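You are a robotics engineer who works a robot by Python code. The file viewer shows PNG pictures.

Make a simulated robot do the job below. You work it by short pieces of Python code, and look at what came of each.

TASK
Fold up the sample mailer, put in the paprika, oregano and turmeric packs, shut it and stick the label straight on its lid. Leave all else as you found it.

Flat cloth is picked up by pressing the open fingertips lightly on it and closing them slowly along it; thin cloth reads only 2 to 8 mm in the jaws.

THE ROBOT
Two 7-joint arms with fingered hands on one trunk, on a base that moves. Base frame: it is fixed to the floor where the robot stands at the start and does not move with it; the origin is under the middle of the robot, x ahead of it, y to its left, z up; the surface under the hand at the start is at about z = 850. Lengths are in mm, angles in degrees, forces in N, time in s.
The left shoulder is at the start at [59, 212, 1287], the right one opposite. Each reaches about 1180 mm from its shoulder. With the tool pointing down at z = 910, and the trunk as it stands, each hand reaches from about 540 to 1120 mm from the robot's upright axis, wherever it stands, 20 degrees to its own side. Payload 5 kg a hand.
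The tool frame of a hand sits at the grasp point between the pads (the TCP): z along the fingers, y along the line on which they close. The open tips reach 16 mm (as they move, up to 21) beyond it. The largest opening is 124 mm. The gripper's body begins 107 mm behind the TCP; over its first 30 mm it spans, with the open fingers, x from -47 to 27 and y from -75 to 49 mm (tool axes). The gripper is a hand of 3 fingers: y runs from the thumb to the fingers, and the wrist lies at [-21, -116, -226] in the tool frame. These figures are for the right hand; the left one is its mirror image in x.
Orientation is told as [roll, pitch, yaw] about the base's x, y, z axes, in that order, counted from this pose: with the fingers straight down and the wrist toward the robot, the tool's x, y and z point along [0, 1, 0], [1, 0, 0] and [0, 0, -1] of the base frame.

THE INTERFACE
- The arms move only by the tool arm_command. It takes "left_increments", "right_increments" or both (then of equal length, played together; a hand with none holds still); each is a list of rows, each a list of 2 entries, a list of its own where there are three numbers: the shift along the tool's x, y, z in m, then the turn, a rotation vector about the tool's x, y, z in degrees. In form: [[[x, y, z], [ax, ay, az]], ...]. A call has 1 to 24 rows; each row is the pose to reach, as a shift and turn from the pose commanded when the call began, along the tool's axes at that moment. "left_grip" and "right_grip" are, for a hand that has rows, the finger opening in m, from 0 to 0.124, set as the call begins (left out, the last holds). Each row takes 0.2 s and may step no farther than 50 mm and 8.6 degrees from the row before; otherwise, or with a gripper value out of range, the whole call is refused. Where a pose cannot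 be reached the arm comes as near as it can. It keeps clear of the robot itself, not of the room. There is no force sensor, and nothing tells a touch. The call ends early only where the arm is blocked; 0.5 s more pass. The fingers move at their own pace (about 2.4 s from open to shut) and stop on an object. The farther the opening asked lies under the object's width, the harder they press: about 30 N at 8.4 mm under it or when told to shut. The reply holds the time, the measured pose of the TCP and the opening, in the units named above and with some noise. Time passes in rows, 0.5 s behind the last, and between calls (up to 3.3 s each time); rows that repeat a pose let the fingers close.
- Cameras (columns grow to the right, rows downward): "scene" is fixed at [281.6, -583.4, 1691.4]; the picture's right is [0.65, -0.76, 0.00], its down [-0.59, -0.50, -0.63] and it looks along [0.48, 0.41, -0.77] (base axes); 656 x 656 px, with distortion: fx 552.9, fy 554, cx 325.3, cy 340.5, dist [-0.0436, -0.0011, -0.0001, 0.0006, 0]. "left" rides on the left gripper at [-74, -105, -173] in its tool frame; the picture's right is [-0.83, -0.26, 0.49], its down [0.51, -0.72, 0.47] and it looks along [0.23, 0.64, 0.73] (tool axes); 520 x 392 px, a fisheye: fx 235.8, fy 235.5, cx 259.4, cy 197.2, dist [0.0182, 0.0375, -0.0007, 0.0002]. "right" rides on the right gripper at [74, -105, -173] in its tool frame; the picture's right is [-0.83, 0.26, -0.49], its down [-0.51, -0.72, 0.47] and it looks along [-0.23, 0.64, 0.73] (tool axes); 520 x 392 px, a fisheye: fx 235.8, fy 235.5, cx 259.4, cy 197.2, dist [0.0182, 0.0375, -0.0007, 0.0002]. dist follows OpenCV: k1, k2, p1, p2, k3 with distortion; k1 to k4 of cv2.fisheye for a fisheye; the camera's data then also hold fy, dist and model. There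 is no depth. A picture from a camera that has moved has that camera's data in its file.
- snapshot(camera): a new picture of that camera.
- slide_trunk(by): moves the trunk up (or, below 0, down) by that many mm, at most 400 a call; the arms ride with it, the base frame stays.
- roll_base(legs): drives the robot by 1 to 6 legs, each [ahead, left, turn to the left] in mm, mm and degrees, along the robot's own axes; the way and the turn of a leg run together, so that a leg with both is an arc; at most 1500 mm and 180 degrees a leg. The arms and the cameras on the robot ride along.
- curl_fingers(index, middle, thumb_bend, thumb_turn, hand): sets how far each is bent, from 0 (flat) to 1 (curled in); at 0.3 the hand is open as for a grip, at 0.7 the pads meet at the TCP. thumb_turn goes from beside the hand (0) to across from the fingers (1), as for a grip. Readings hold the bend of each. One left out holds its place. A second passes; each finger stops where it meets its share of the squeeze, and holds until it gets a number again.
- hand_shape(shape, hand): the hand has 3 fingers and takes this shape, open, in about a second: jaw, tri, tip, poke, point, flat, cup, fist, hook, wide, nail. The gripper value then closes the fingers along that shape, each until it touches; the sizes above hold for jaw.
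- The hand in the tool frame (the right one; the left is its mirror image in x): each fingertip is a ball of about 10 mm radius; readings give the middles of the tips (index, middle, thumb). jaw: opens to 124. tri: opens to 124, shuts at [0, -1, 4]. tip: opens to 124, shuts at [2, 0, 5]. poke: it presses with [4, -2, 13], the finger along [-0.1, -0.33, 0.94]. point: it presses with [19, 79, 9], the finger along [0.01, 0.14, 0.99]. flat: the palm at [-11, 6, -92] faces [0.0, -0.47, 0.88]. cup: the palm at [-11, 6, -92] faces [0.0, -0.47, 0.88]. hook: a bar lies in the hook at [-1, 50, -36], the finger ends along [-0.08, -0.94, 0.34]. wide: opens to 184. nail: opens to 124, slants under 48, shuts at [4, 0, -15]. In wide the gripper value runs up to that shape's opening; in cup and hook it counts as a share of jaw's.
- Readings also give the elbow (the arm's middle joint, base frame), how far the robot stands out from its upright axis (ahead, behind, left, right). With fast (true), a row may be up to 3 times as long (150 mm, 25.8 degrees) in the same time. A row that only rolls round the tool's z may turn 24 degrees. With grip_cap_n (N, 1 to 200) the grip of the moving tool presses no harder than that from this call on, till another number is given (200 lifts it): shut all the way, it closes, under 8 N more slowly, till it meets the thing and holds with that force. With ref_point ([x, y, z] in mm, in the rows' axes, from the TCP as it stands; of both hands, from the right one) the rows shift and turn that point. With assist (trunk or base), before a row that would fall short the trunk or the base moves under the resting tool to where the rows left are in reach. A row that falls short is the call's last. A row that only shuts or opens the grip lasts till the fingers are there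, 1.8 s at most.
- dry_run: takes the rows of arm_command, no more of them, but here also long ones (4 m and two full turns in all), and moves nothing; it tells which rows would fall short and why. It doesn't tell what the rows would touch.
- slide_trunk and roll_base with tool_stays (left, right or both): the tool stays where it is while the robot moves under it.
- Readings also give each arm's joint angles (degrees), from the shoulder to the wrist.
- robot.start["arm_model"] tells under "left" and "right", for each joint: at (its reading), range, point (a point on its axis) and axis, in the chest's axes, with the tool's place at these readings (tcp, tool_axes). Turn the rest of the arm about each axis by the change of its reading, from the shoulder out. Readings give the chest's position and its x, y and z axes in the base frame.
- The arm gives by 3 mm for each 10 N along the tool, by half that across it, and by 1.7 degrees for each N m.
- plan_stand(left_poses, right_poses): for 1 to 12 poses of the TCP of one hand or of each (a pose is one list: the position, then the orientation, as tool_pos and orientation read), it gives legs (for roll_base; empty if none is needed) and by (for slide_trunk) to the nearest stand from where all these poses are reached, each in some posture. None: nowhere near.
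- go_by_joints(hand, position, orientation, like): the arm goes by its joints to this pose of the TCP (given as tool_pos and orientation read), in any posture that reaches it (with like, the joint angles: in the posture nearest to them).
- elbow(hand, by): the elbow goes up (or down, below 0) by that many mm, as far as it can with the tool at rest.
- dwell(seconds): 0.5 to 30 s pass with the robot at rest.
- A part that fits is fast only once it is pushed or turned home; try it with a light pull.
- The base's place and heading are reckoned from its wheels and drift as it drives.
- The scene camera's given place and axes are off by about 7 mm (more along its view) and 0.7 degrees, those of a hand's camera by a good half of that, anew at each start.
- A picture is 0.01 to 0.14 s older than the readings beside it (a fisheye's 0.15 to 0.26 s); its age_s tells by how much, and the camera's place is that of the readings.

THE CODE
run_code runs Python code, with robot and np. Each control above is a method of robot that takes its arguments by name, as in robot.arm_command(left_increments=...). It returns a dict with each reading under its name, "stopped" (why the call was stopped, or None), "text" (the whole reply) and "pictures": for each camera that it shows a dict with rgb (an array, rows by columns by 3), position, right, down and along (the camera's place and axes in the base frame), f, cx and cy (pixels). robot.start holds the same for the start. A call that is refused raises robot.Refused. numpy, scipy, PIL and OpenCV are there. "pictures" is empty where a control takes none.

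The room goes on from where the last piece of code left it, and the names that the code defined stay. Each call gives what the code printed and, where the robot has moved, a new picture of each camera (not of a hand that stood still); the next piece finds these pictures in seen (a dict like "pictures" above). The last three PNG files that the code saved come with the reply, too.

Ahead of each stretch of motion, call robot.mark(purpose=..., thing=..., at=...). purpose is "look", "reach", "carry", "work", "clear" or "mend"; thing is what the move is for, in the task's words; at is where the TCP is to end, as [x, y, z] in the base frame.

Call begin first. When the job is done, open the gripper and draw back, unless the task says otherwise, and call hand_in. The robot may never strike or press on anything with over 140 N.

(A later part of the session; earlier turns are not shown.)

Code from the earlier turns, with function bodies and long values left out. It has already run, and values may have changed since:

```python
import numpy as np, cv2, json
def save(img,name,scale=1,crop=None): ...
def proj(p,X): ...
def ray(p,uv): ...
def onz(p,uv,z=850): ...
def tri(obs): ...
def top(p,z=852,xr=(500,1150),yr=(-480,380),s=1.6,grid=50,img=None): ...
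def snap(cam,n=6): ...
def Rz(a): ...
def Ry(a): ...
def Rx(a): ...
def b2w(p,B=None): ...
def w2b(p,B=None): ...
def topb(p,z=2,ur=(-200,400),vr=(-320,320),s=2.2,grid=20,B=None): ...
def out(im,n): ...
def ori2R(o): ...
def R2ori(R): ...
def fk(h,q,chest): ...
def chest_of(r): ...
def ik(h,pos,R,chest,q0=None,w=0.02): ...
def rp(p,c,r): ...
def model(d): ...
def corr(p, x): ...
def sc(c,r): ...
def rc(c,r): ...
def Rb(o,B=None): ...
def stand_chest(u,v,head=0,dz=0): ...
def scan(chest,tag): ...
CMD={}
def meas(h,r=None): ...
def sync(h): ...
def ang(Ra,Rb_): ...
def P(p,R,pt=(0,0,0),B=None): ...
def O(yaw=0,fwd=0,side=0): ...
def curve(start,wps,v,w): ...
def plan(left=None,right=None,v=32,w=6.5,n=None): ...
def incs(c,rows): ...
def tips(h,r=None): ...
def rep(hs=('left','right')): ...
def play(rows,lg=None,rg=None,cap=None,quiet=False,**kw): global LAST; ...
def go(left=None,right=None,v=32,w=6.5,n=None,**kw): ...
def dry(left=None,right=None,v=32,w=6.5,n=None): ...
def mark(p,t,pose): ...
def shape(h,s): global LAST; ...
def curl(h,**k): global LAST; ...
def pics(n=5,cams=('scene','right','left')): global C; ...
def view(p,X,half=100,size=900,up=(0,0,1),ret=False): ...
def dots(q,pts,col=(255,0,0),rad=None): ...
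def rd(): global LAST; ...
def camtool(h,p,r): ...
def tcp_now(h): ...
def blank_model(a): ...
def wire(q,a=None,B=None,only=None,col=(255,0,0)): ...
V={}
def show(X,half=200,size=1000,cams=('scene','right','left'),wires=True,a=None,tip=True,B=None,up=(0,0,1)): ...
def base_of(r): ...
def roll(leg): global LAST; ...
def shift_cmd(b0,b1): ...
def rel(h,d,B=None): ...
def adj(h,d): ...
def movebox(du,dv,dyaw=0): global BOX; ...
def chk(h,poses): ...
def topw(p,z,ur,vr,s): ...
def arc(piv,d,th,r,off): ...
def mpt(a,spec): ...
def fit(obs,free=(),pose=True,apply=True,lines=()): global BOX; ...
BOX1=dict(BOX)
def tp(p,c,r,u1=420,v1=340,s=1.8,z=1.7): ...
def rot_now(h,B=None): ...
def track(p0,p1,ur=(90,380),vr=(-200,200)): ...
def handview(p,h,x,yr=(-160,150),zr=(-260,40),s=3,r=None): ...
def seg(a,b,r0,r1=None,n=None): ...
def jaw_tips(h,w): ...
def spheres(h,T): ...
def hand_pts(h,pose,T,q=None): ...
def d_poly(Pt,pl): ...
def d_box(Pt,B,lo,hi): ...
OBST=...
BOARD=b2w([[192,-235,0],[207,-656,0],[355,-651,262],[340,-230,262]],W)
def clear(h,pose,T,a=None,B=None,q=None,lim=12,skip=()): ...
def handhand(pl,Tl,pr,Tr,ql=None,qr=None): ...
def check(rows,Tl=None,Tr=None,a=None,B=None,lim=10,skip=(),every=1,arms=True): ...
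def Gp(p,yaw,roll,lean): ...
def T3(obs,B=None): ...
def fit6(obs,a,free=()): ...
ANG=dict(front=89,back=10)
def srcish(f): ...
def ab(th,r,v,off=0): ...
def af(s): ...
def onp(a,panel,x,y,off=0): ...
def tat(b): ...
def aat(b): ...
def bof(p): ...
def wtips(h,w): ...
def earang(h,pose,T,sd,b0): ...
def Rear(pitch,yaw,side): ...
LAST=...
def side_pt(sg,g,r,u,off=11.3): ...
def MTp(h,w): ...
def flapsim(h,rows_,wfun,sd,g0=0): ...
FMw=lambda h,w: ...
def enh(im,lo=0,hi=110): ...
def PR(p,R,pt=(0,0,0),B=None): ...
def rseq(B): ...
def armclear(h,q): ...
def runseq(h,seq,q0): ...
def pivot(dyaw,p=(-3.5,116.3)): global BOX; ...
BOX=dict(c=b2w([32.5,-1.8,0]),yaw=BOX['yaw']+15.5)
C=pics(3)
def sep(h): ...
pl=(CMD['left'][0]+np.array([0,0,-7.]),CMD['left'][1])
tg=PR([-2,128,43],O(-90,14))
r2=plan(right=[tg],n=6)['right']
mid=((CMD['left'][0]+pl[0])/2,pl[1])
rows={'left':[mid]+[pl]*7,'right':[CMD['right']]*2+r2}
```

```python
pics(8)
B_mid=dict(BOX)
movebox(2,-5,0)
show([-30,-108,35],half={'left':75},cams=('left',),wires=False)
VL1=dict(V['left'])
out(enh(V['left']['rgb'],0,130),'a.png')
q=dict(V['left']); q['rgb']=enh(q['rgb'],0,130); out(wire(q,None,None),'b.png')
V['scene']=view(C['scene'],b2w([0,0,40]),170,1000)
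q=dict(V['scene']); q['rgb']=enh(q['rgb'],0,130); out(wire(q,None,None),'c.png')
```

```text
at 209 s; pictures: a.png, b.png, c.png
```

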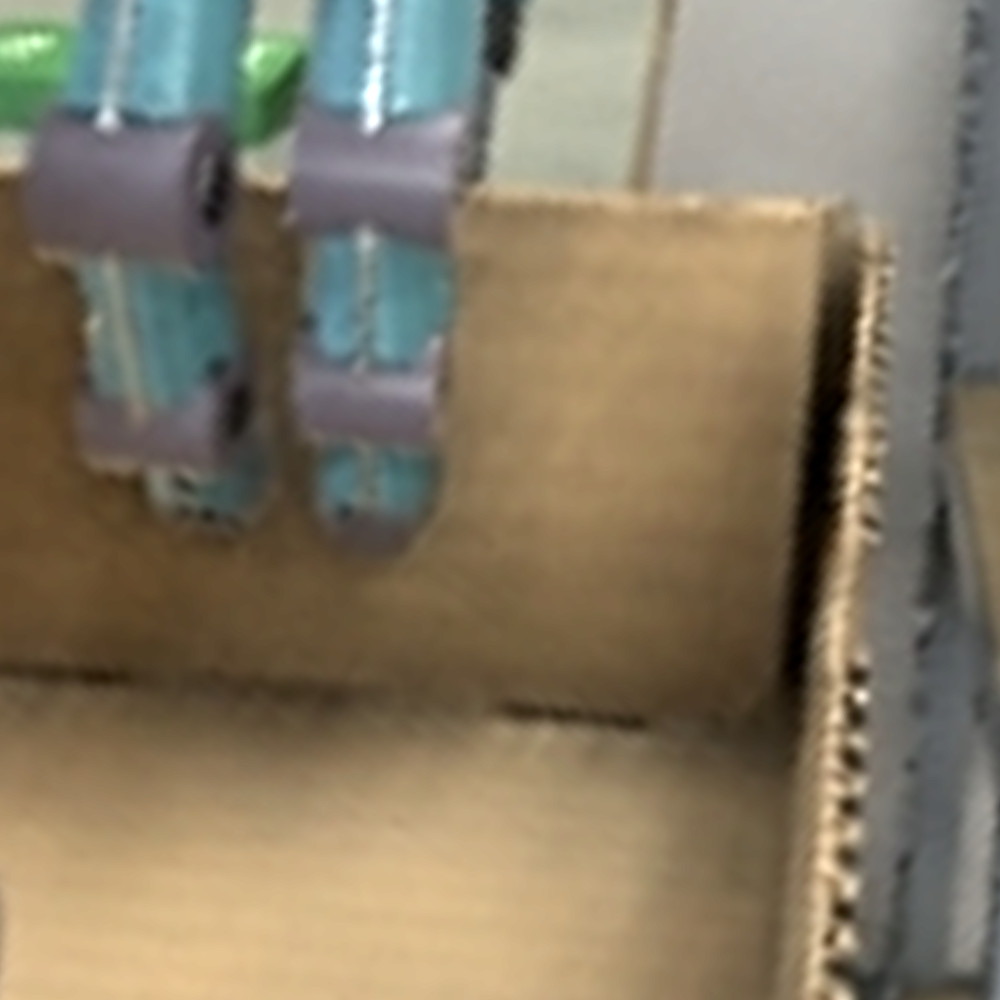

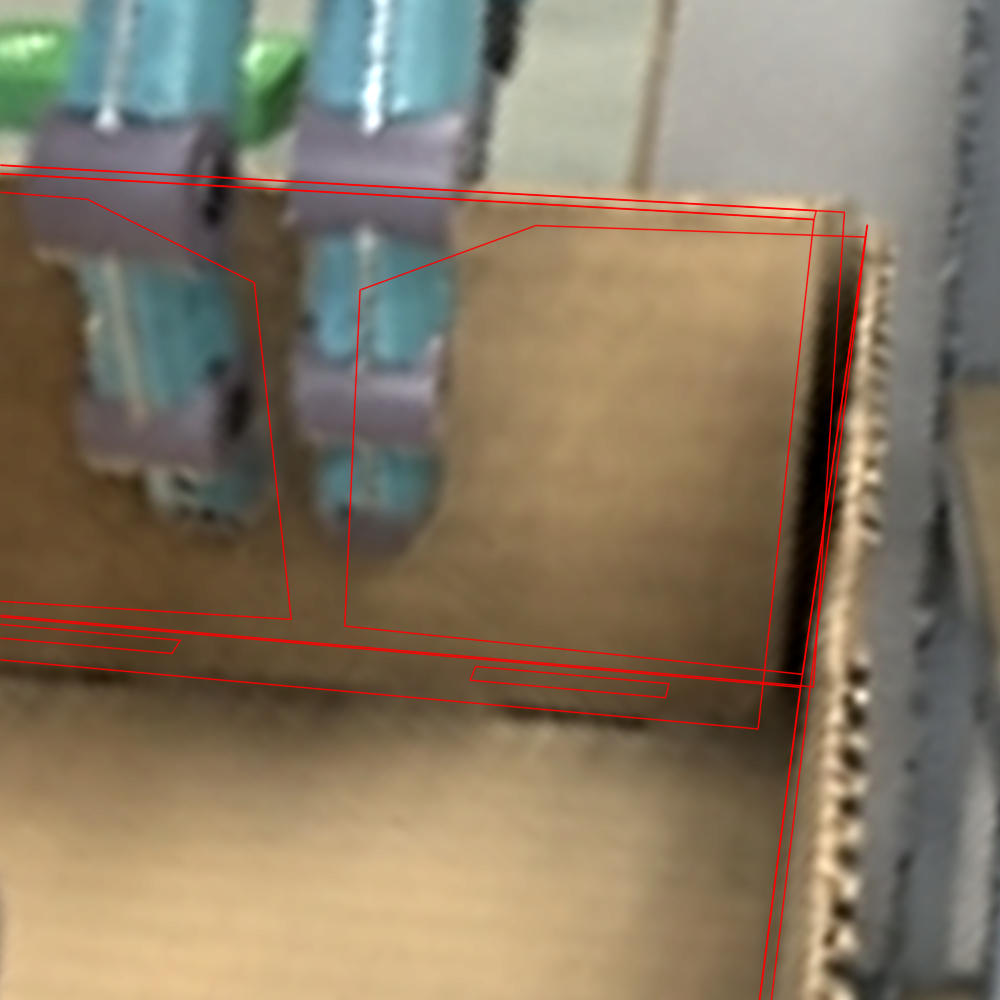

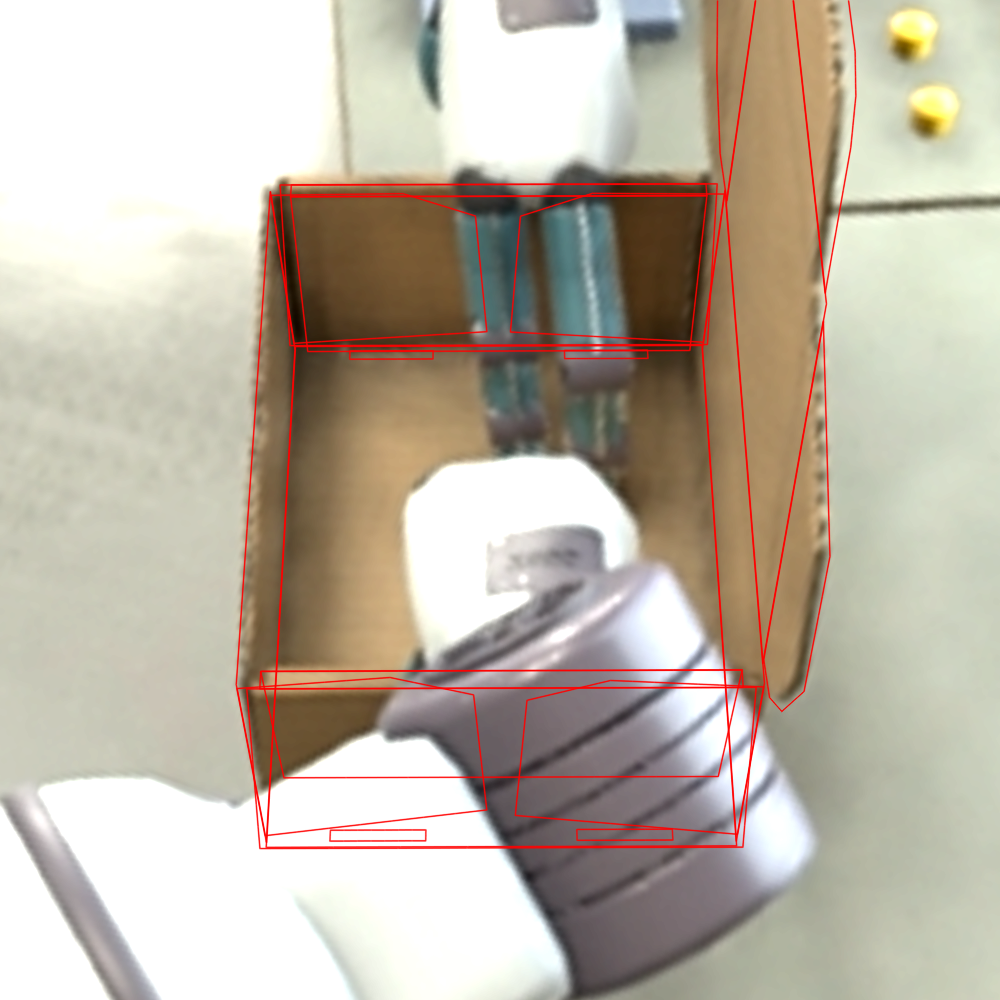

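```python
lo=PR([-2,113.8,23],O(-90,3))
rows=plan(right=[PR([-2,116,38],O(-90,10)),lo],n=5)
check(rows,Tr=jaw_tips('right',26),skip=('iR','sR'),lim=4)
mark('mend','sample mailer (lock the right side wall)',lo)
play(rows,rg=26)
tg=PR([-2,125,26],O(-90,11))
r2=plan(right=[tg],n=6)['right']
mark('work','sample mailer (lock the right side wall)',tg)
play({'right':[lo]*3+r2},rg=0,cap=200)
rep(['left']); print('sep',sep('right'))
pics(4)
show([-30,-108,35],half={'left':75},cams=('left',),wires=False)
q=dict(V['left']); q['rgb']=enh(q['rgb'],0,130); out(wire(q,None,None),'a.png')
V['scene']=view(C['scene'],b2w([0,0,40]),170,1000)
q=dict(V['scene']); q['rgb']=enh(q['rgb'],0,130); out(wire(q,None,None),'c.png')
```

```text
5 rows checked; q end {'right': [48.0, 49.0, -25.0, 103.0, 88.0, -80.0, -55.0]}
["right joints allow a turn about the tool's z of: [130.0, -140.0]"]
right tcp [  -2.9 -113.6   23. ] err [-0.9  0.2  0. ] aerr 0.4 w 28.4 bend [0.61, 0.61, 0.62, 1.0] 
   tips(box) [[-11.4, -89.9, 19.4], [14.0, -89.7, 19.6], [-2.9, -131.5, 19.5]] tool [[8.7, 23.4, 4.8], [-16.7, 23.8, 4.6], [-0.1, -18.1, 2.6]] 
   q [47.8, 49.3, -24.8, 103.7, 88.0, -79.8, -54.2] elb [-355. -462.  157.]
["right joints allow a turn about the tool's z of: [140.0, -140.0]"]
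right tcp [  -2.8 -123.    22. ] err [-0.8  2.  -4. ] aerr 0.3 w 12.3 bend [0.66, 0.66, 0.68, 1.0] 
   tips(box) [[-9.2, -106.4, 19.6], [11.5, -105.0, 21.5], [-3.4, -129.9, 19.4]] tool [[6.4, 15.8, 5.5], [-14.3, 17.6, 3.8], [0.5, -7.3, 1.2]] 
   q [43.7, 49.4, -20.2, 101.1, 95.3, -77.6, -60.6] elb [-373. -466.  147.]
left tcp [  4.1 109.1  16. ] err [ 3.1 -2.9 14.9] aerr 3.8 w 123.9 bend [0.3, 0.3, 0.3, 0.97] 
   tips(box) [[4.7, 38.7, 12.4], [29.0, 39.9, 13.0], [-5.3, 179.8, 12.9]] tool [[-9.0, 69.8, 4.3], [15.3, 71.9, 4.1], [0.1, -71.3, 2.2]] 
   q [126.2, 23.1, -134.4, 97.9, -36.9, 19.8, 119.0] elb [-199.  507.  517.]
sep 24.0
at 213 s; pictures: scene, right, a.png, c.png
```

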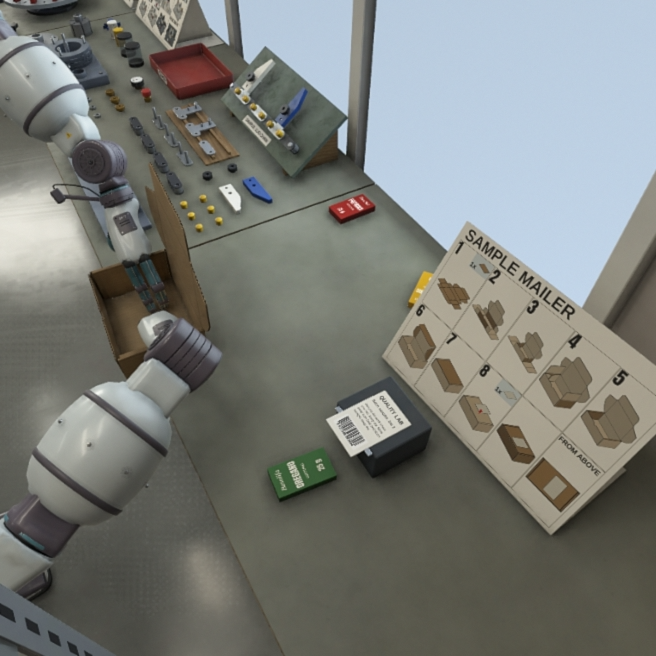

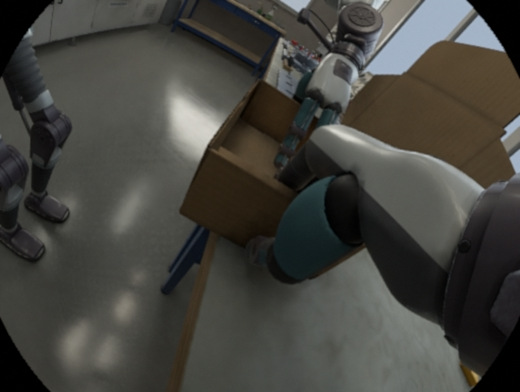

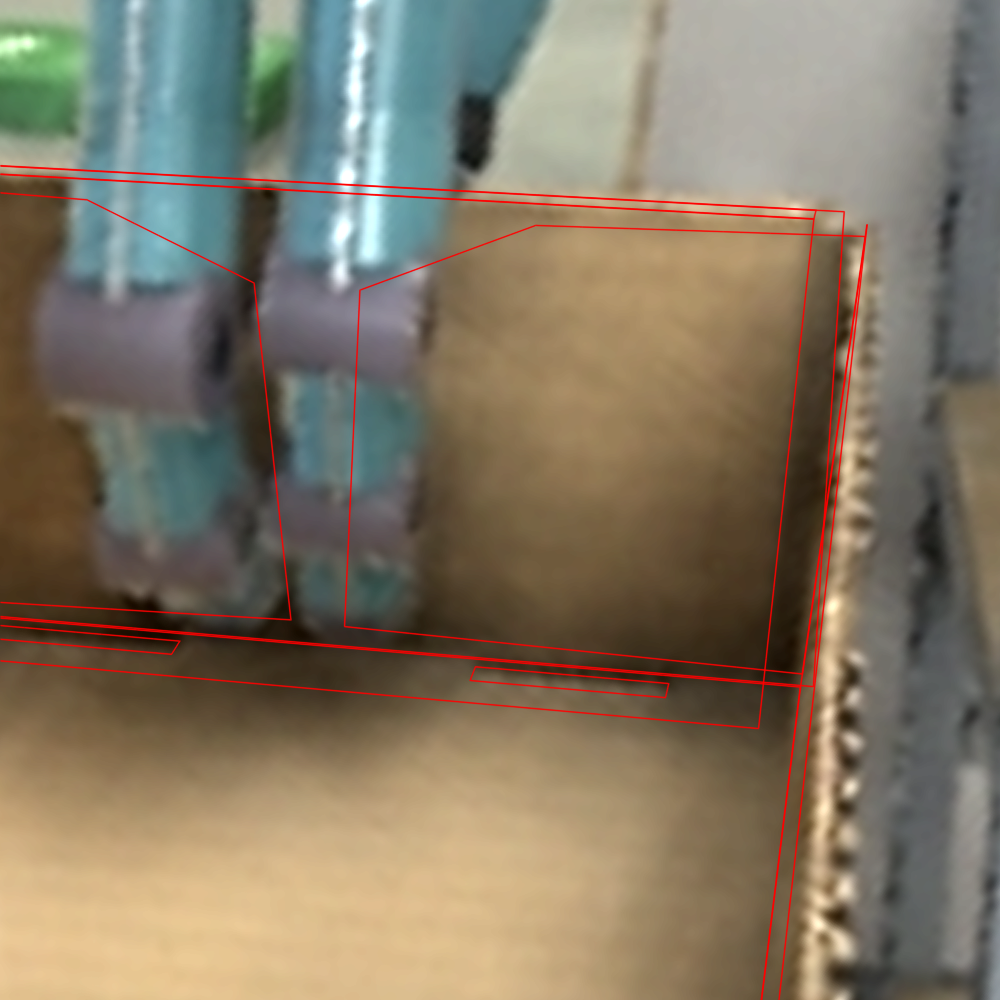

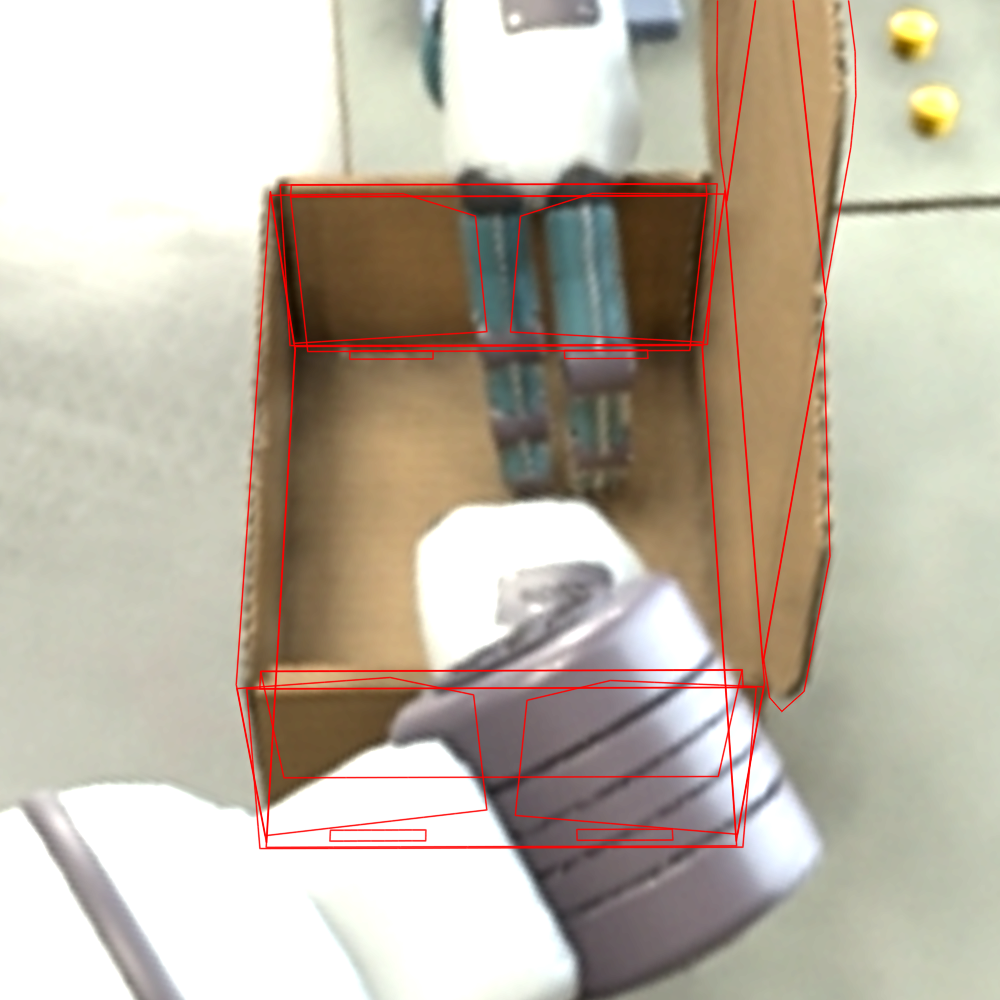

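```python
ANG.update(oR=90,sR=90,iR=90)
pics(8)
print(OBST)
print('BOX in BOX1',w2b(BOX['c'],BOX1).round(1),BOX['yaw']-BOX1['yaw'])
print(blank_model({})['dL'].round(1),blank_model({})['tuck'].round(1))
print(LAST['text'])
out(topb(C['scene'],851+18,(-100,650),(-480,330),1.3,50,BOX1),'a.png')
```

```text
{'table': ({'c': array([547.41334417,  86.24758156, 851.        ]), 'yaw': np.float64(-19.663034905760902)}, [0, -1500, -60], [640, 1500, -1]), 'dispenser': ({'c': array([731.04137786,  24.27200358, 851.        ]), 'yaw': np.float64(-16.713034905760903)}, [32, -434, 0], [146, -308, 72]), 'label': ({'c': array([731.04137786,  24.27200358, 851.        ]), 'yaw': np.float64(-16.713034905760903)}, [0, -412, 68], [40, -328, 74]), 'oregano': ({'c': array([731.04137786,  24.27200358, 851.        ]), 'yaw': np.float64(-16.713034905760903)}, [-122, -396, 0], [-8, -315, 18]), 'studs': ({'c': array([731.04137786,  24.27200358, 851.        ]), 'yaw': np.float64(-16.713034905760903)}, [48, 284, 0], [125, 410, 17]), 'parts': ({'c': array([731.04137786,  24.27200358, 851.        ]), 'yaw': np.float64(-16.713034905760903)}, [150, 293, 0], [270, 420, 16]), 'plate': ({'c': array([731.04137786,  24.27200358, 851.        ]), 'yaw': np.float64(-16.713034905760903)}, [-142, 342, 0], [-30, 700, 30]), 'shelf': ({'c': array([590.44847801,  70.87008971, 851.        ]), 'yaw': np.float64(-19.663034905760902)}, [-1200, -1000, -850], [-199, -543, 1100])}
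BOX in BOX1 [-4.5 64.8  0. ] -4.342804826513888
[[155.3 109.    1.2]
 [160.3 129.    1.2]
 [179.3 151.    1.2]
 [217.3 176.5   1.2]
 [272.3 176.5   1.2]
 [296.3 109.    1.2]] [[ 302.8  104.5    1.2]
 [ 354.8  104.5    1.2]
 [ 367.8   99.     1.2]
 [ 373.3   87.     1.2]
 [ 373.3  -87.     1.2]
 [ 367.8  -99.     1.2]
 [ 354.8 -104.5    1.2]
 [ 302.8 -104.5    1.2]]
clock: 212.9
left_tool_pos: [656.2, 231.4, 867.0]
left_orientation: [0.9, -0.7, -106.3]
left_grip_width: 123.9
left_shape: wide
left_bend: [0.3, 0.3, 0.3, 0.97]
left_fingertips: [[-9.0, 69.8, 4.3], [15.3, 71.9, 4.1], [0.1, -71.3, 2.2]]
left_joint angles: [126.2, 23.1, -134.4, 97.9, -36.9, 19.8, 119.0]
left_elbow: [632.8, 677.8, 1367.8]
right_tool_pos: [555.4, 22.2, 873.0]
right_orientation: [0.2, -10.9, 65.8]
right_grip_width: 12.3
right_shape: wide
right_bend: [0.66, 0.66, 0.68, 1.0]
right_fingertips: [[6.4, 15.8, 5.5], [-14.3, 17.6, 3.8], [0.5, -7.3, 1.2]]
right_joint angles: [43.7, 49.4, -20.2, 101.1, 95.3, -77.6, -60.6]
right_elbow: [77.6, -140.0, 998.1]
right joints allow a turn about the tool's z of: [140.0, -140.0]
trunk travel left (down, up): [-477.0, 87.0]
robot x, y, heading: [39.6, 461.5, -16.6]
stands out: [745.0, 260.0, 469.0, 661.0]
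chest position: [80.6, 450.3, 1294.6]
chest axes: [[0.8841, -0.2656, -0.3846], [0.2874, 0.9578, -0.0007], [0.3686, -0.11, 0.9231]]
at 213 s; pictures: a.png
```

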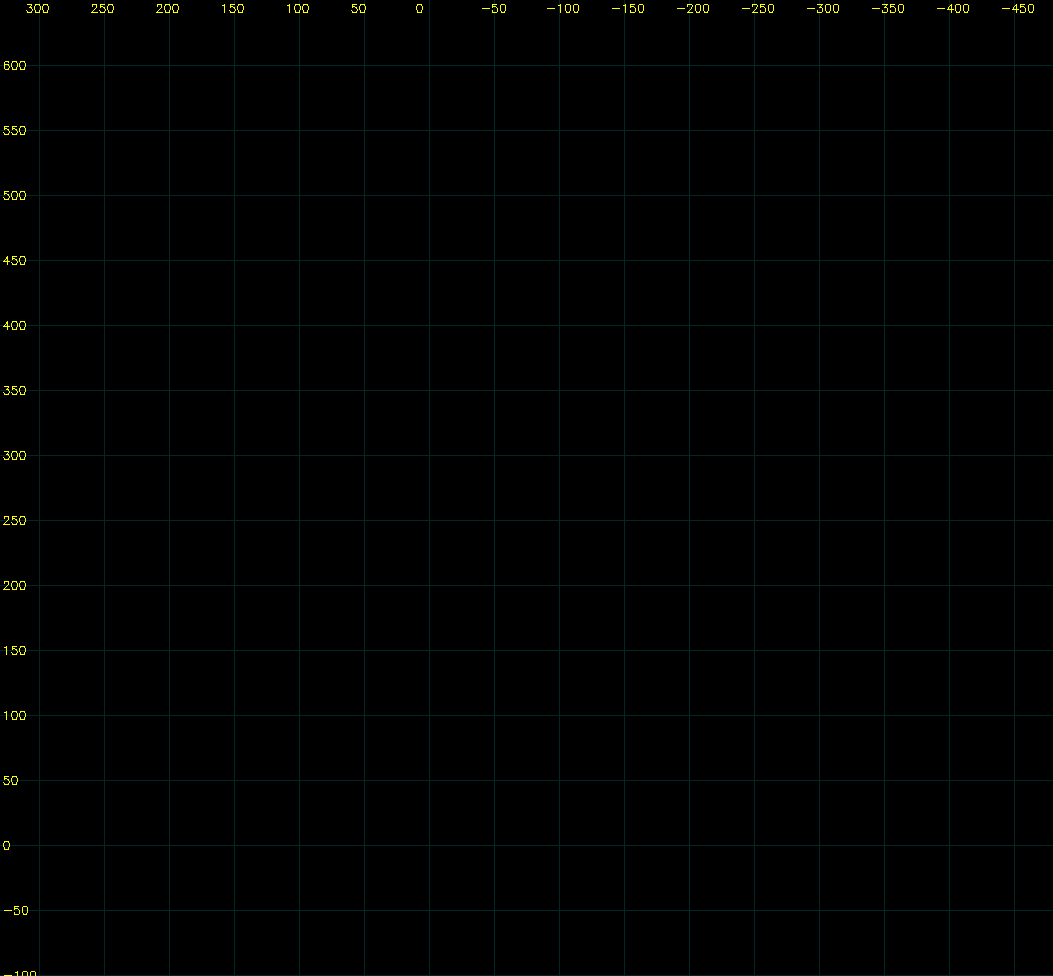

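```python
out(topb(C['scene'],18,(-100,700),(-480,330),1.3,50,BOX1),'a.png')
ims=[]
for c in ((526,186),(510,-125),(102,-356)):
    ims.append(topb(C['scene'],18,(c[0]-80,c[0]+80),(c[1]-80,c[1]+80),4,20,BOX1))
out(np.hstack(ims),'b.png')
vs=[view(C['scene'],b2w([c[0],c[1],9],BOX1),75,640)['rgb'] for c in ((526,186),(510,-125),(102,-356))]
out(np.hstack(vs),'c.png')
```

```text
at 213 s; pictures: a.png, b.png, c.png
```

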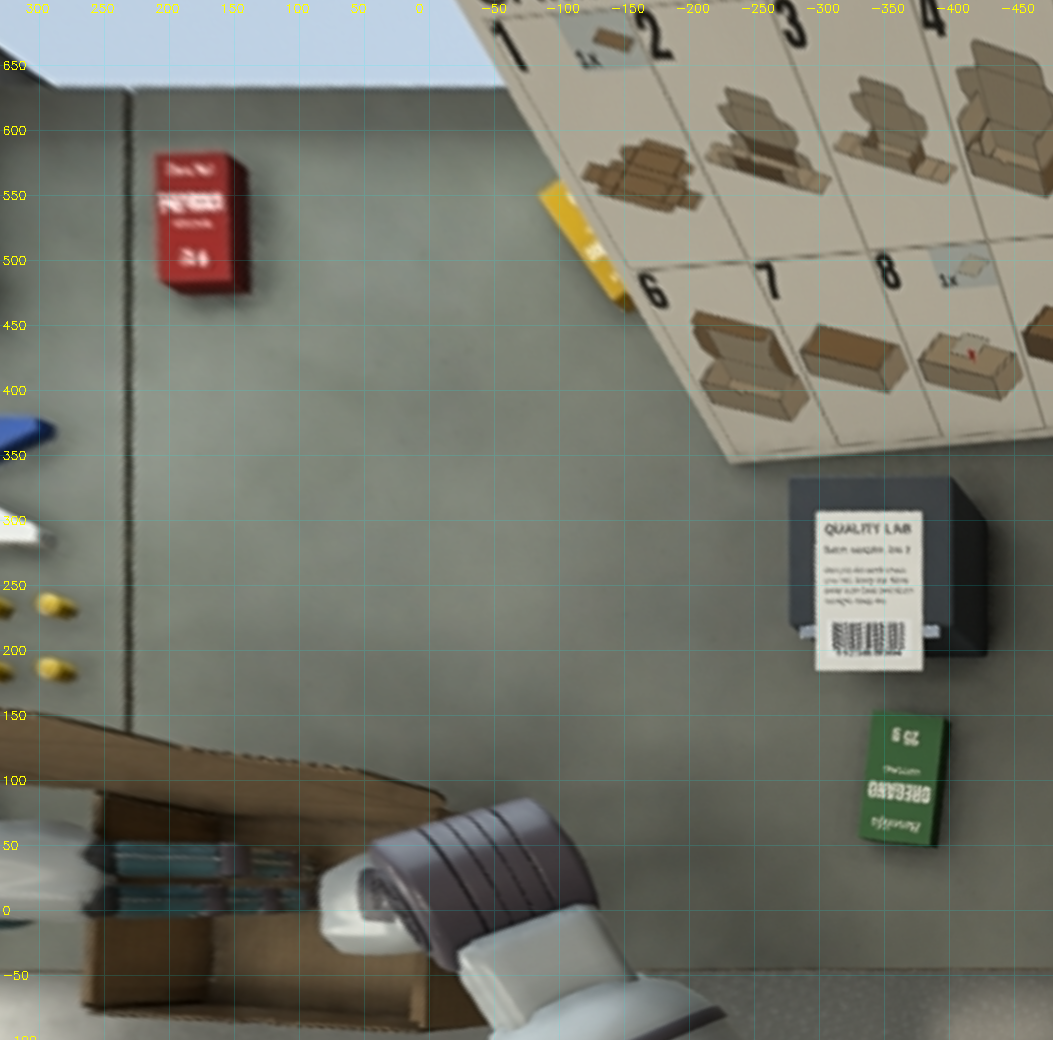

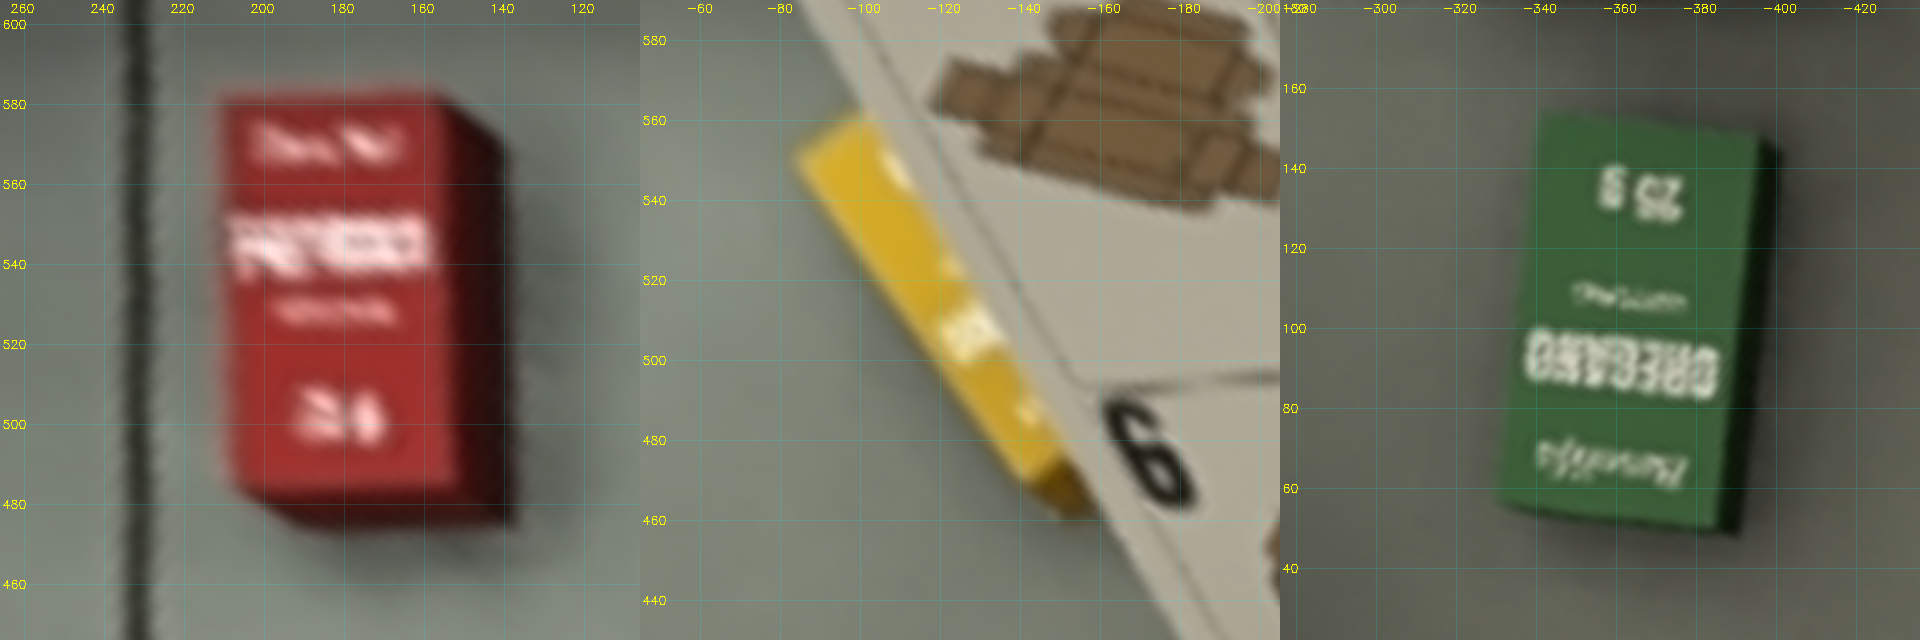

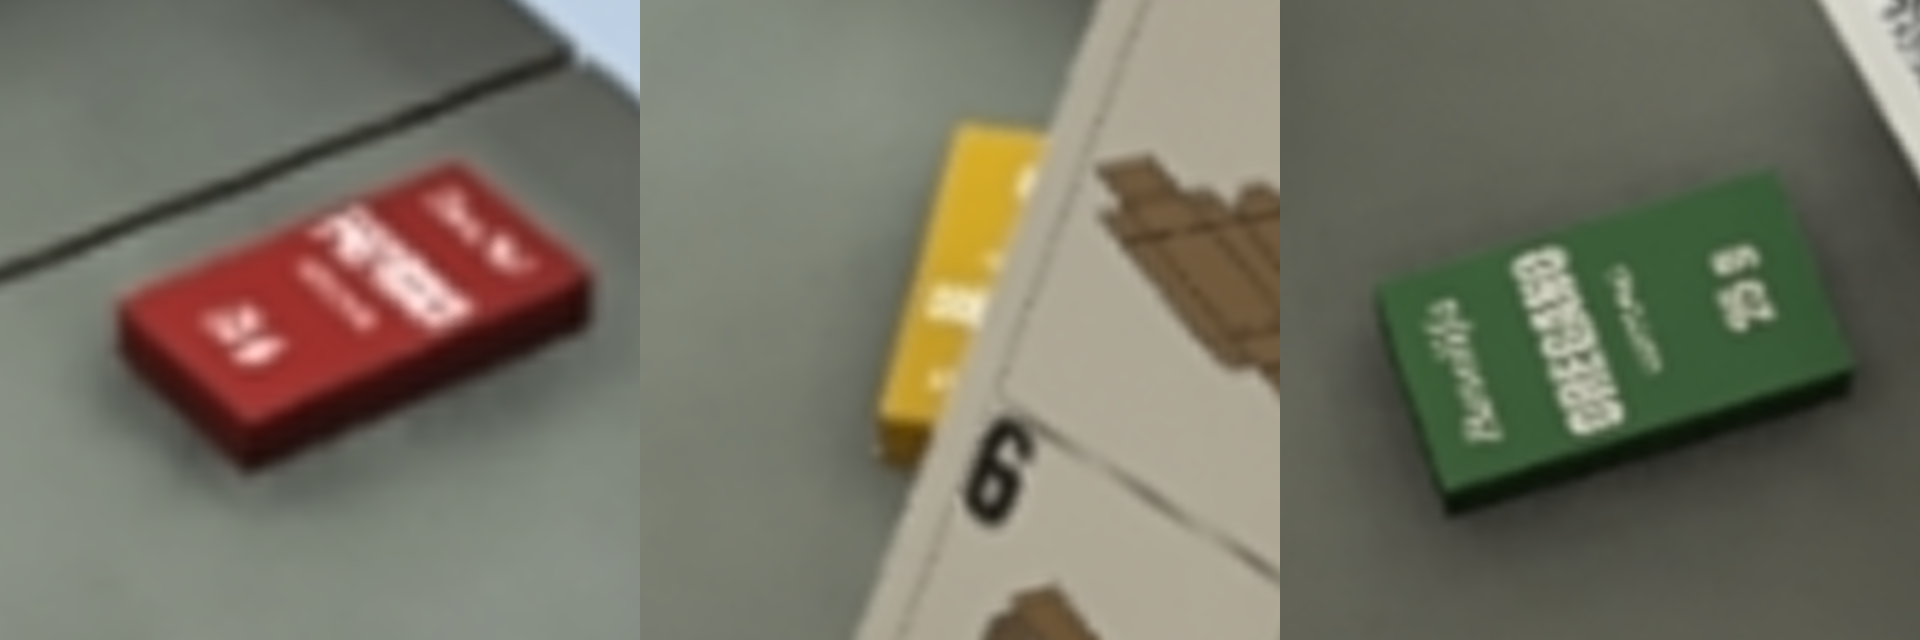

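```python
PK={'paprika':((533.5,181.5),1.7),'oregano':((102.5,-363),-6.3),'turmeric':((526.8,-134.8),35.6)}
NB=dict(c=b2w([60,65,0],BOX1),yaw=BOX1['yaw'])
def pl(p): return list(np.round(p[0],1))+list(np.round(R2ori(p[1]),1))
L1=P([533.5,181.5,14],O(-88.3),B=BOX1); L3=P([526.8,-134.8,14],O(-54.4),B=BOX1); L2=P([0,44,16],O(-90),B=NB)
R1=P([102.5,-363,14],O(83.7),B=BOX1); R2=P([0,-44,16],O(90),B=NB)
r=robot.plan_stand(left_poses=[[float(x) for x in pl(p)] for p in (L1,L2,L3)],right_poses=[[float(x) for x in pl(p)] for p in (R1,R2)])
print(r['text'] if isinstance(r,dict) else r)
am=robot.start['arm_model']['left']
print(am)
```

```text
legs: [[375.0, -225.0, 0.0]]
by: 0.0
{'at': [47.06, 45.2, -2.02, 121.39, 43.8, -98.68, 23.3], 'range': [[-66.0, 170.0], [-23.0, 147.0], [-147.0, 147.0], [2.0, 144.0], [-164.0, 164.0], [-115.0, 115.0], [-172.0, 172.0]], 'point': [[20.0, 127.9, 0.0], [20.0, 211.7, 0.0], [94.0, 313.6, -68.9], [291.9, 550.3, -204.0], [367.1, 516.3, -83.8], [465.7, 399.0, 174.4], [513.1, 399.0, 146.7]], 'axis': [[0.0, -1.0, 0.0], [0.6812, 0.0, 0.7321], [-0.5159, -0.7095, 0.48], [0.4951, -0.7042, -0.5089], [-0.328, 0.3908, -0.86], [-0.1995, -0.9185, -0.3413], [-0.8633, 0.0, 0.5047]], 'slides': [False, False, False, False, False, False, False], 'tcp': [659.5, 377.6, 11.1], 'tool_axes': [[-0.0001, 1.0, -0.0002], [0.9226, 0.0002, 0.3857], [0.3857, -0.0001, -0.9226]]}
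at 213 s; pictures: scene
```

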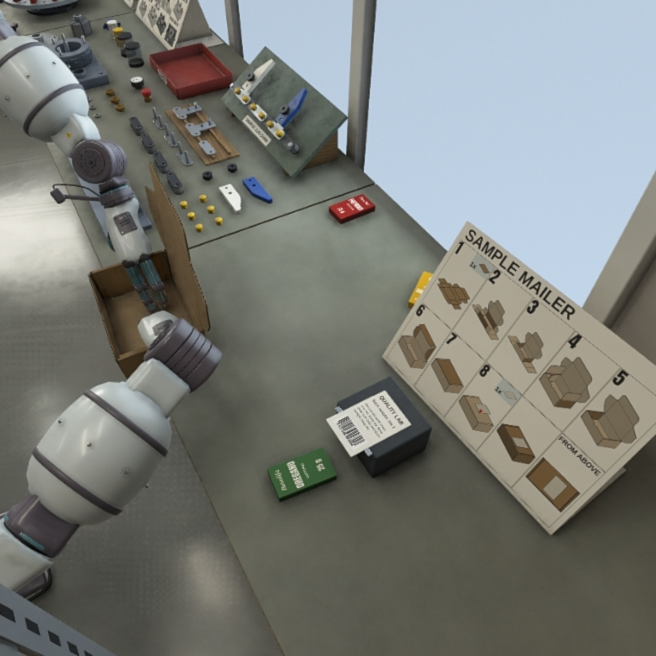

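```python
b=base_of(LAST); RB=dict(c=np.array([b[0],b[1],0.]),yaw=b[2])
out(topb(C['right'],0,(-300,800),(-500,500),0.9,100,RB),'a.png')
V['r']=view(C['right'],b2w([200,0,500],RB),650,900); V['l']=view(C['left'],b2w([200,0,400],RB),650,900)
def mk(q):
    im=q['rgb'].copy()
    for x in (0,100,200,300):
        for y in (-120,120):
            pts=proj(q,b2w(np.array([[x,y,z] for z in range(0,1001,100)],float),RB)).astype(np.int32)
            cv2.polylines(im,[pts],False,(255,0,0) if y>0 else (0,255,0),1)
    return im
out(np.hstack([mk(V['r']),mk(V['l'])]),'b.png')
print(robot.start['text'] if 'text' in robot.start else '')
```

```text
clock: 0.0
left_tool_pos: [653.5, 377.4, 1050.5]
left_orientation: [0.0, 0.0, -0.1]
left_grip_width: 123.5
left_shape: jaw
left_bend: [0.3, 0.3, 0.3, 0.97]
left_fingertips: [[-9.0, 70.8, 4.5], [15.9, 71.0, 5.2], [0.2, -71.8, 2.1]]
left_joint angles: [47.1, 45.2, -2.0, 121.4, 43.8, -98.7, 23.3]
left_elbow: [231.8, 548.6, 992.9]
right_tool_pos: [755.7, -263.6, 985.0]
right_orientation: [-0.1, -0.1, -0.1]
right_grip_width: 123.4
right_shape: jaw
right_bend: [0.3, 0.3, 0.3, 0.97]
right_fingertips: [[8.9, 70.8, 4.2], [-16.5, 71.5, 4.3], [0.1, -71.8, 1.6]]
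right_joint angles: [53.1, 7.6, 3.0, 109.4, 8.1, -103.1, -0.3]
right_elbow: [329.2, -275.5, 894.0]
trunk travel left (down, up): [-477.0, 87.0]
robot x, y, heading: [-1.7, 2.1, -0.2]
stands out: [852.0, 260.0, 645.0, 356.0]
chest position: [41.5, 0.7, 1295.3]
chest axes: [[0.9225, 0.0, -0.3859], [0.0, 1.0, 0.0], [0.3859, 0.0, 0.9225]]
at 213 s; pictures: a.png, b.png
```

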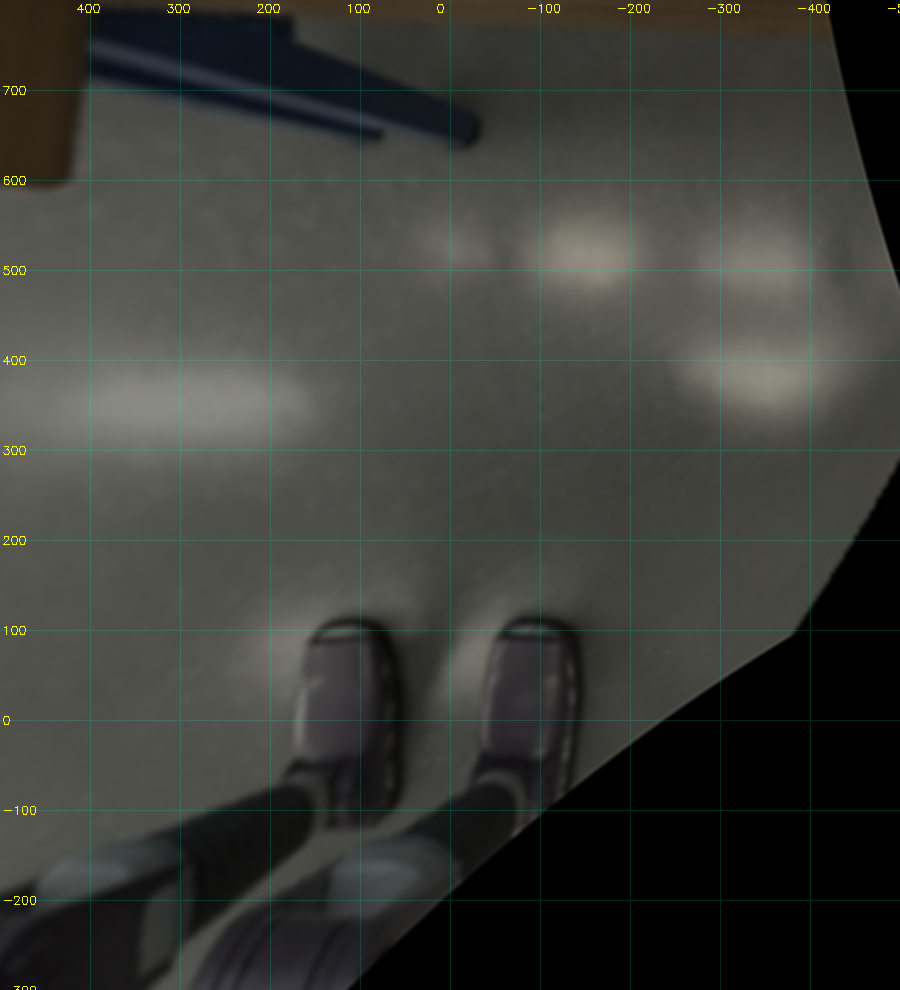

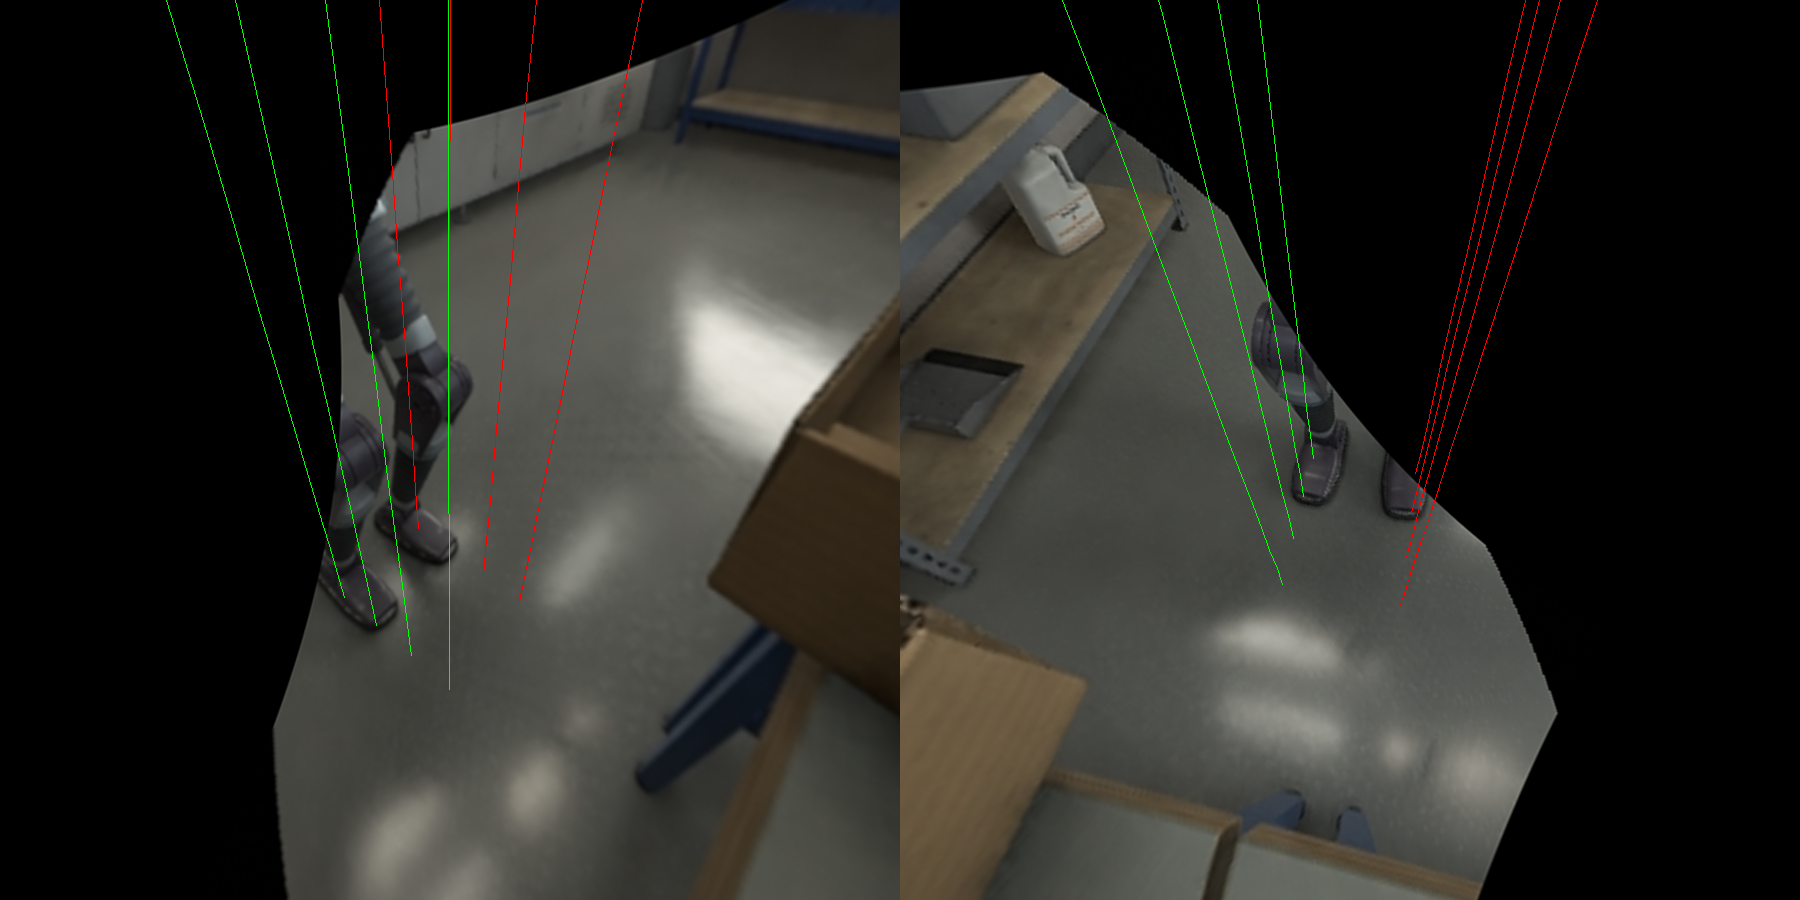

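```python
def chest_at(u,v,hd):
    b0=base_of(LAST); cp,cR=chest_of(LAST); p=b2w([u,v,0],BOX1); yaw=BOX1['yaw']+hd; Rm=Rz(yaw-b0[2])
    return (Rm@(cp-[b0[0],b0[1],0])+[p[0],p[1],0],Rm@cR),np.array([p[0],p[1],yaw])
def arm_pts(h,q,chest):
    pts=fk(h,q,chest)[2]; e,w_,s_=pts[3],pts[5],pts[1]; d=w_-e
    return {'forearm':np.vstack([seg(e,e+d*.4,85,50,8),seg(e+d*.45,e+d*.68,72,72,5),seg(e+d*.78,w_,52,55,4)]),'upper':seg(s_,e,70,80,8)},e
def clear2(h,pose,T,q,chest,a,B,lim=15,skip=()):
    D=hand_pts(h,pose,T); A,e=arm_pts(h,q,chest); D.update(A); res=[]
    M={k:b2w(v,B) for k,v in blank_model(a).items() if not k.startswith('slot')}; M['board']=BOARD
    for k,v in D.items():
        for nm,pl_ in M.items():
            if nm in skip: continue
            d=(d_poly(v[:,:3],pl_)-v[:,3]).min()
            if d<lim*(3 if k in A else 1): res.append((round(d),k,nm))
        for nm,(Bo,lo,hi) in OBST.items():
            if nm in skip: continue
            d=(d_box(v[:,:3],Bo,lo,hi)-v[:,3]).min()
            if d<lim*(3 if k in A else 1): res.append((round(d),k,nm))
    return res,e
def simseq(h,start,seq,q0,chest,B,a=None,lim=12,skip=(),T=None):
    q=np.array(q0,float); prev=start; a=a or ANG
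    for item in seq:
        nm,wps=item[:2]; TT=jaw_tips(h,item[2]) if T is None else T; wps=wps if isinstance(wps,list) else [wps]
        aa=item[3] if len(item)>3 else a
        Tt,f=curve(prev,wps,25,6); n=max(2,int(np.ceil(Tt))); em=0; best={}
        for s in np.arange(1,n+1)/n:
            ps=f(s); q,e=ik(h,*ps,chest,q); em=max(em,e); res,eb=clear2(h,ps,TT,q,chest,aa(s) if callable(aa) else aa,B,lim,skip)
            for d,k,o in res:
                if d<best.get((k,o),(1e9,))[0]: best[(k,o)]=(d,round(s,2))
        print(nm,'ik',round(em),q.round().astype(int).tolist(),'elb',w2b(eb,BOX1).round().astype(int).tolist(),sorted([(d,k[0],k[1]) for k,d in best.items()])[:6]); prev=wps[-1][:2]
    return q
ANG.update(front=88,back=88,fL=90,bL=90,fR=90,bR=90)
NB=dict(c=b2w([70,65,0],BOX1),yaw=BOX1['yaw'])
ch,bb=chest_at(-380,100,0)
print(w2b([*base_of(LAST)[:2],851],BOX1),base_of(LAST)[2]-BOX1['yaw'])
B1=lambda p,R: P(p,R,B=BOX1); N_=lambda p,R: P(p,R,B=NB)
Ls=B1([270,330,250],O(-88)); q0,e=ik('left',*Ls,ch,LAST['left_joint angles']); print(q0.round(),e)
seqL=[('pap',[B1([480,200,130],O(-88.3)),B1([533.5,181.5,60],O(-88.3)),B1([533.5,181.5,15],O(-88.3))],76),
('carry',[B1([525,190,80],O(-88.3)),B1([300,300,140],O(-90)),N_([80,235,140],O(-90)),N_([-5,150,135],O(-90)),N_([-8,44,100],O(-90)),N_([-8,44,17],O(-90))],60),
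('out',[N_([-8,44,100],O(-90)),N_([-5,150,135],O(-90)),N_([80,270,150],O(-85)),B1([330,200,140],O(-70)),B1([500,-100,100],O(-54.4)),B1([526.8,-134.8,60],O(-54.4)),B1([526.8,-134.8,15],O(-54.4))],70)]
simseq('left',Ls,seqL,q0,ch,NB)
Rs=B1([100,-200,200],O(88)); q0,e=ik('right',*Rs,ch,LAST['right_joint angles']); print(q0.round(),e)
seqR=[('oreg',[B1([102.5,-363,80],O(83.7)),B1([102.5,-363,15],O(83.7))],76),
('carry',[B1([95,-340,90],O(85)),N_([-8,-170,135],O(90)),N_([-8,-44,100],O(90)),N_([-8,-44,17],O(90))],60)]
simseq('right',Rs,seqR,q0,ch,NB,skip=('oregano',))
```

```text
[-650.16950192  182.49764742    0.        ] 3.063034905760901
[ 151.   54. -137.  104.  -36.   51.  113.] 0.00374515350853285
pap ik 0 [110, 15, -123, 39, -24, 60, 93] elb [150, 406, 394] [((1, np.float64(1.0)), 'index_tip', 'table'), ((1, np.float64(1.0)), 'middle_tip', 'table'), ((2, np.float64(1.0)), 'thumb_tip', 'table'), ((9, np.float64(1.0)), 'index', 'table'), ((10, np.float64(1.0)), 'middle', 'table')]
carry ik 16 [133, 31, -144, 127, -89, 8, 169] elb [86, 542, 555] [((-10, np.float64(0.59)), 'index', 'dL'), ((-10, np.float64(0.62)), 'middle', 'dL'), ((-1, np.float64(1.0)), 'index_tip', 'base'), ((-1, np.float64(1.0)), 'middle_tip', 'base'), ((0, np.float64(1.0)), 'thumb_tip', 'base'), ((1, np.float64(1.0)), 'forearm', 'dL')]
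out ik 13 [112, -8, -130, 41, -43, 30, 156] elb [151, 220, 410] [((-2, np.float64(0.29)), 'middle', 'dL'), ((1, np.float64(1.0)), 'index_tip', 'table'), ((1, np.float64(1.0)), 'middle_tip', 'table'), ((2, np.float64(1.0)), 'thumb_tip', 'table'), ((7, np.float64(1.0)), 'middle', 'table'), ((9, np.float64(0.02)), 'thumb', 'iL')]
[ 42.  68.  -9. 126. 106. -85. -45.] 0.004067732145802066
oreg ik 0 [11, 63, 9, 108, 99, -83, -73] elb [-328, -539, 220] [((-108, np.float64(0.18)), 'forearm', 'shelf'), ((-103, np.float64(0.18)), 'upper', 'shelf'), ((1, np.float64(1.0)), 'index_tip', 'table'), ((1, np.float64(1.0)), 'middle_tip', 'table'), ((2, np.float64(1.0)), 'thumb_tip', 'table'), ((9, np.float64(1.0)), 'index', 'table')]
carry ik 0 [40, 42, -34, 131, 70, -82, -33] elb [-181, -418, 94] [((-95, np.float64(0.23)), 'forearm', 'shelf'), ((-90, np.float64(0.23)), 'upper', 'shelf'), ((-1, np.float64(1.0)), 'index_tip', 'base'), ((-1, np.float64(1.0)), 'middle_tip', 'base'), ((0, np.float64(1.0)), 'thumb_tip', 'base'), ((3, np.float64(1.0)), 'index_tip', 'table')]
at 213 s; pictures: none, as the robot has not moved
```

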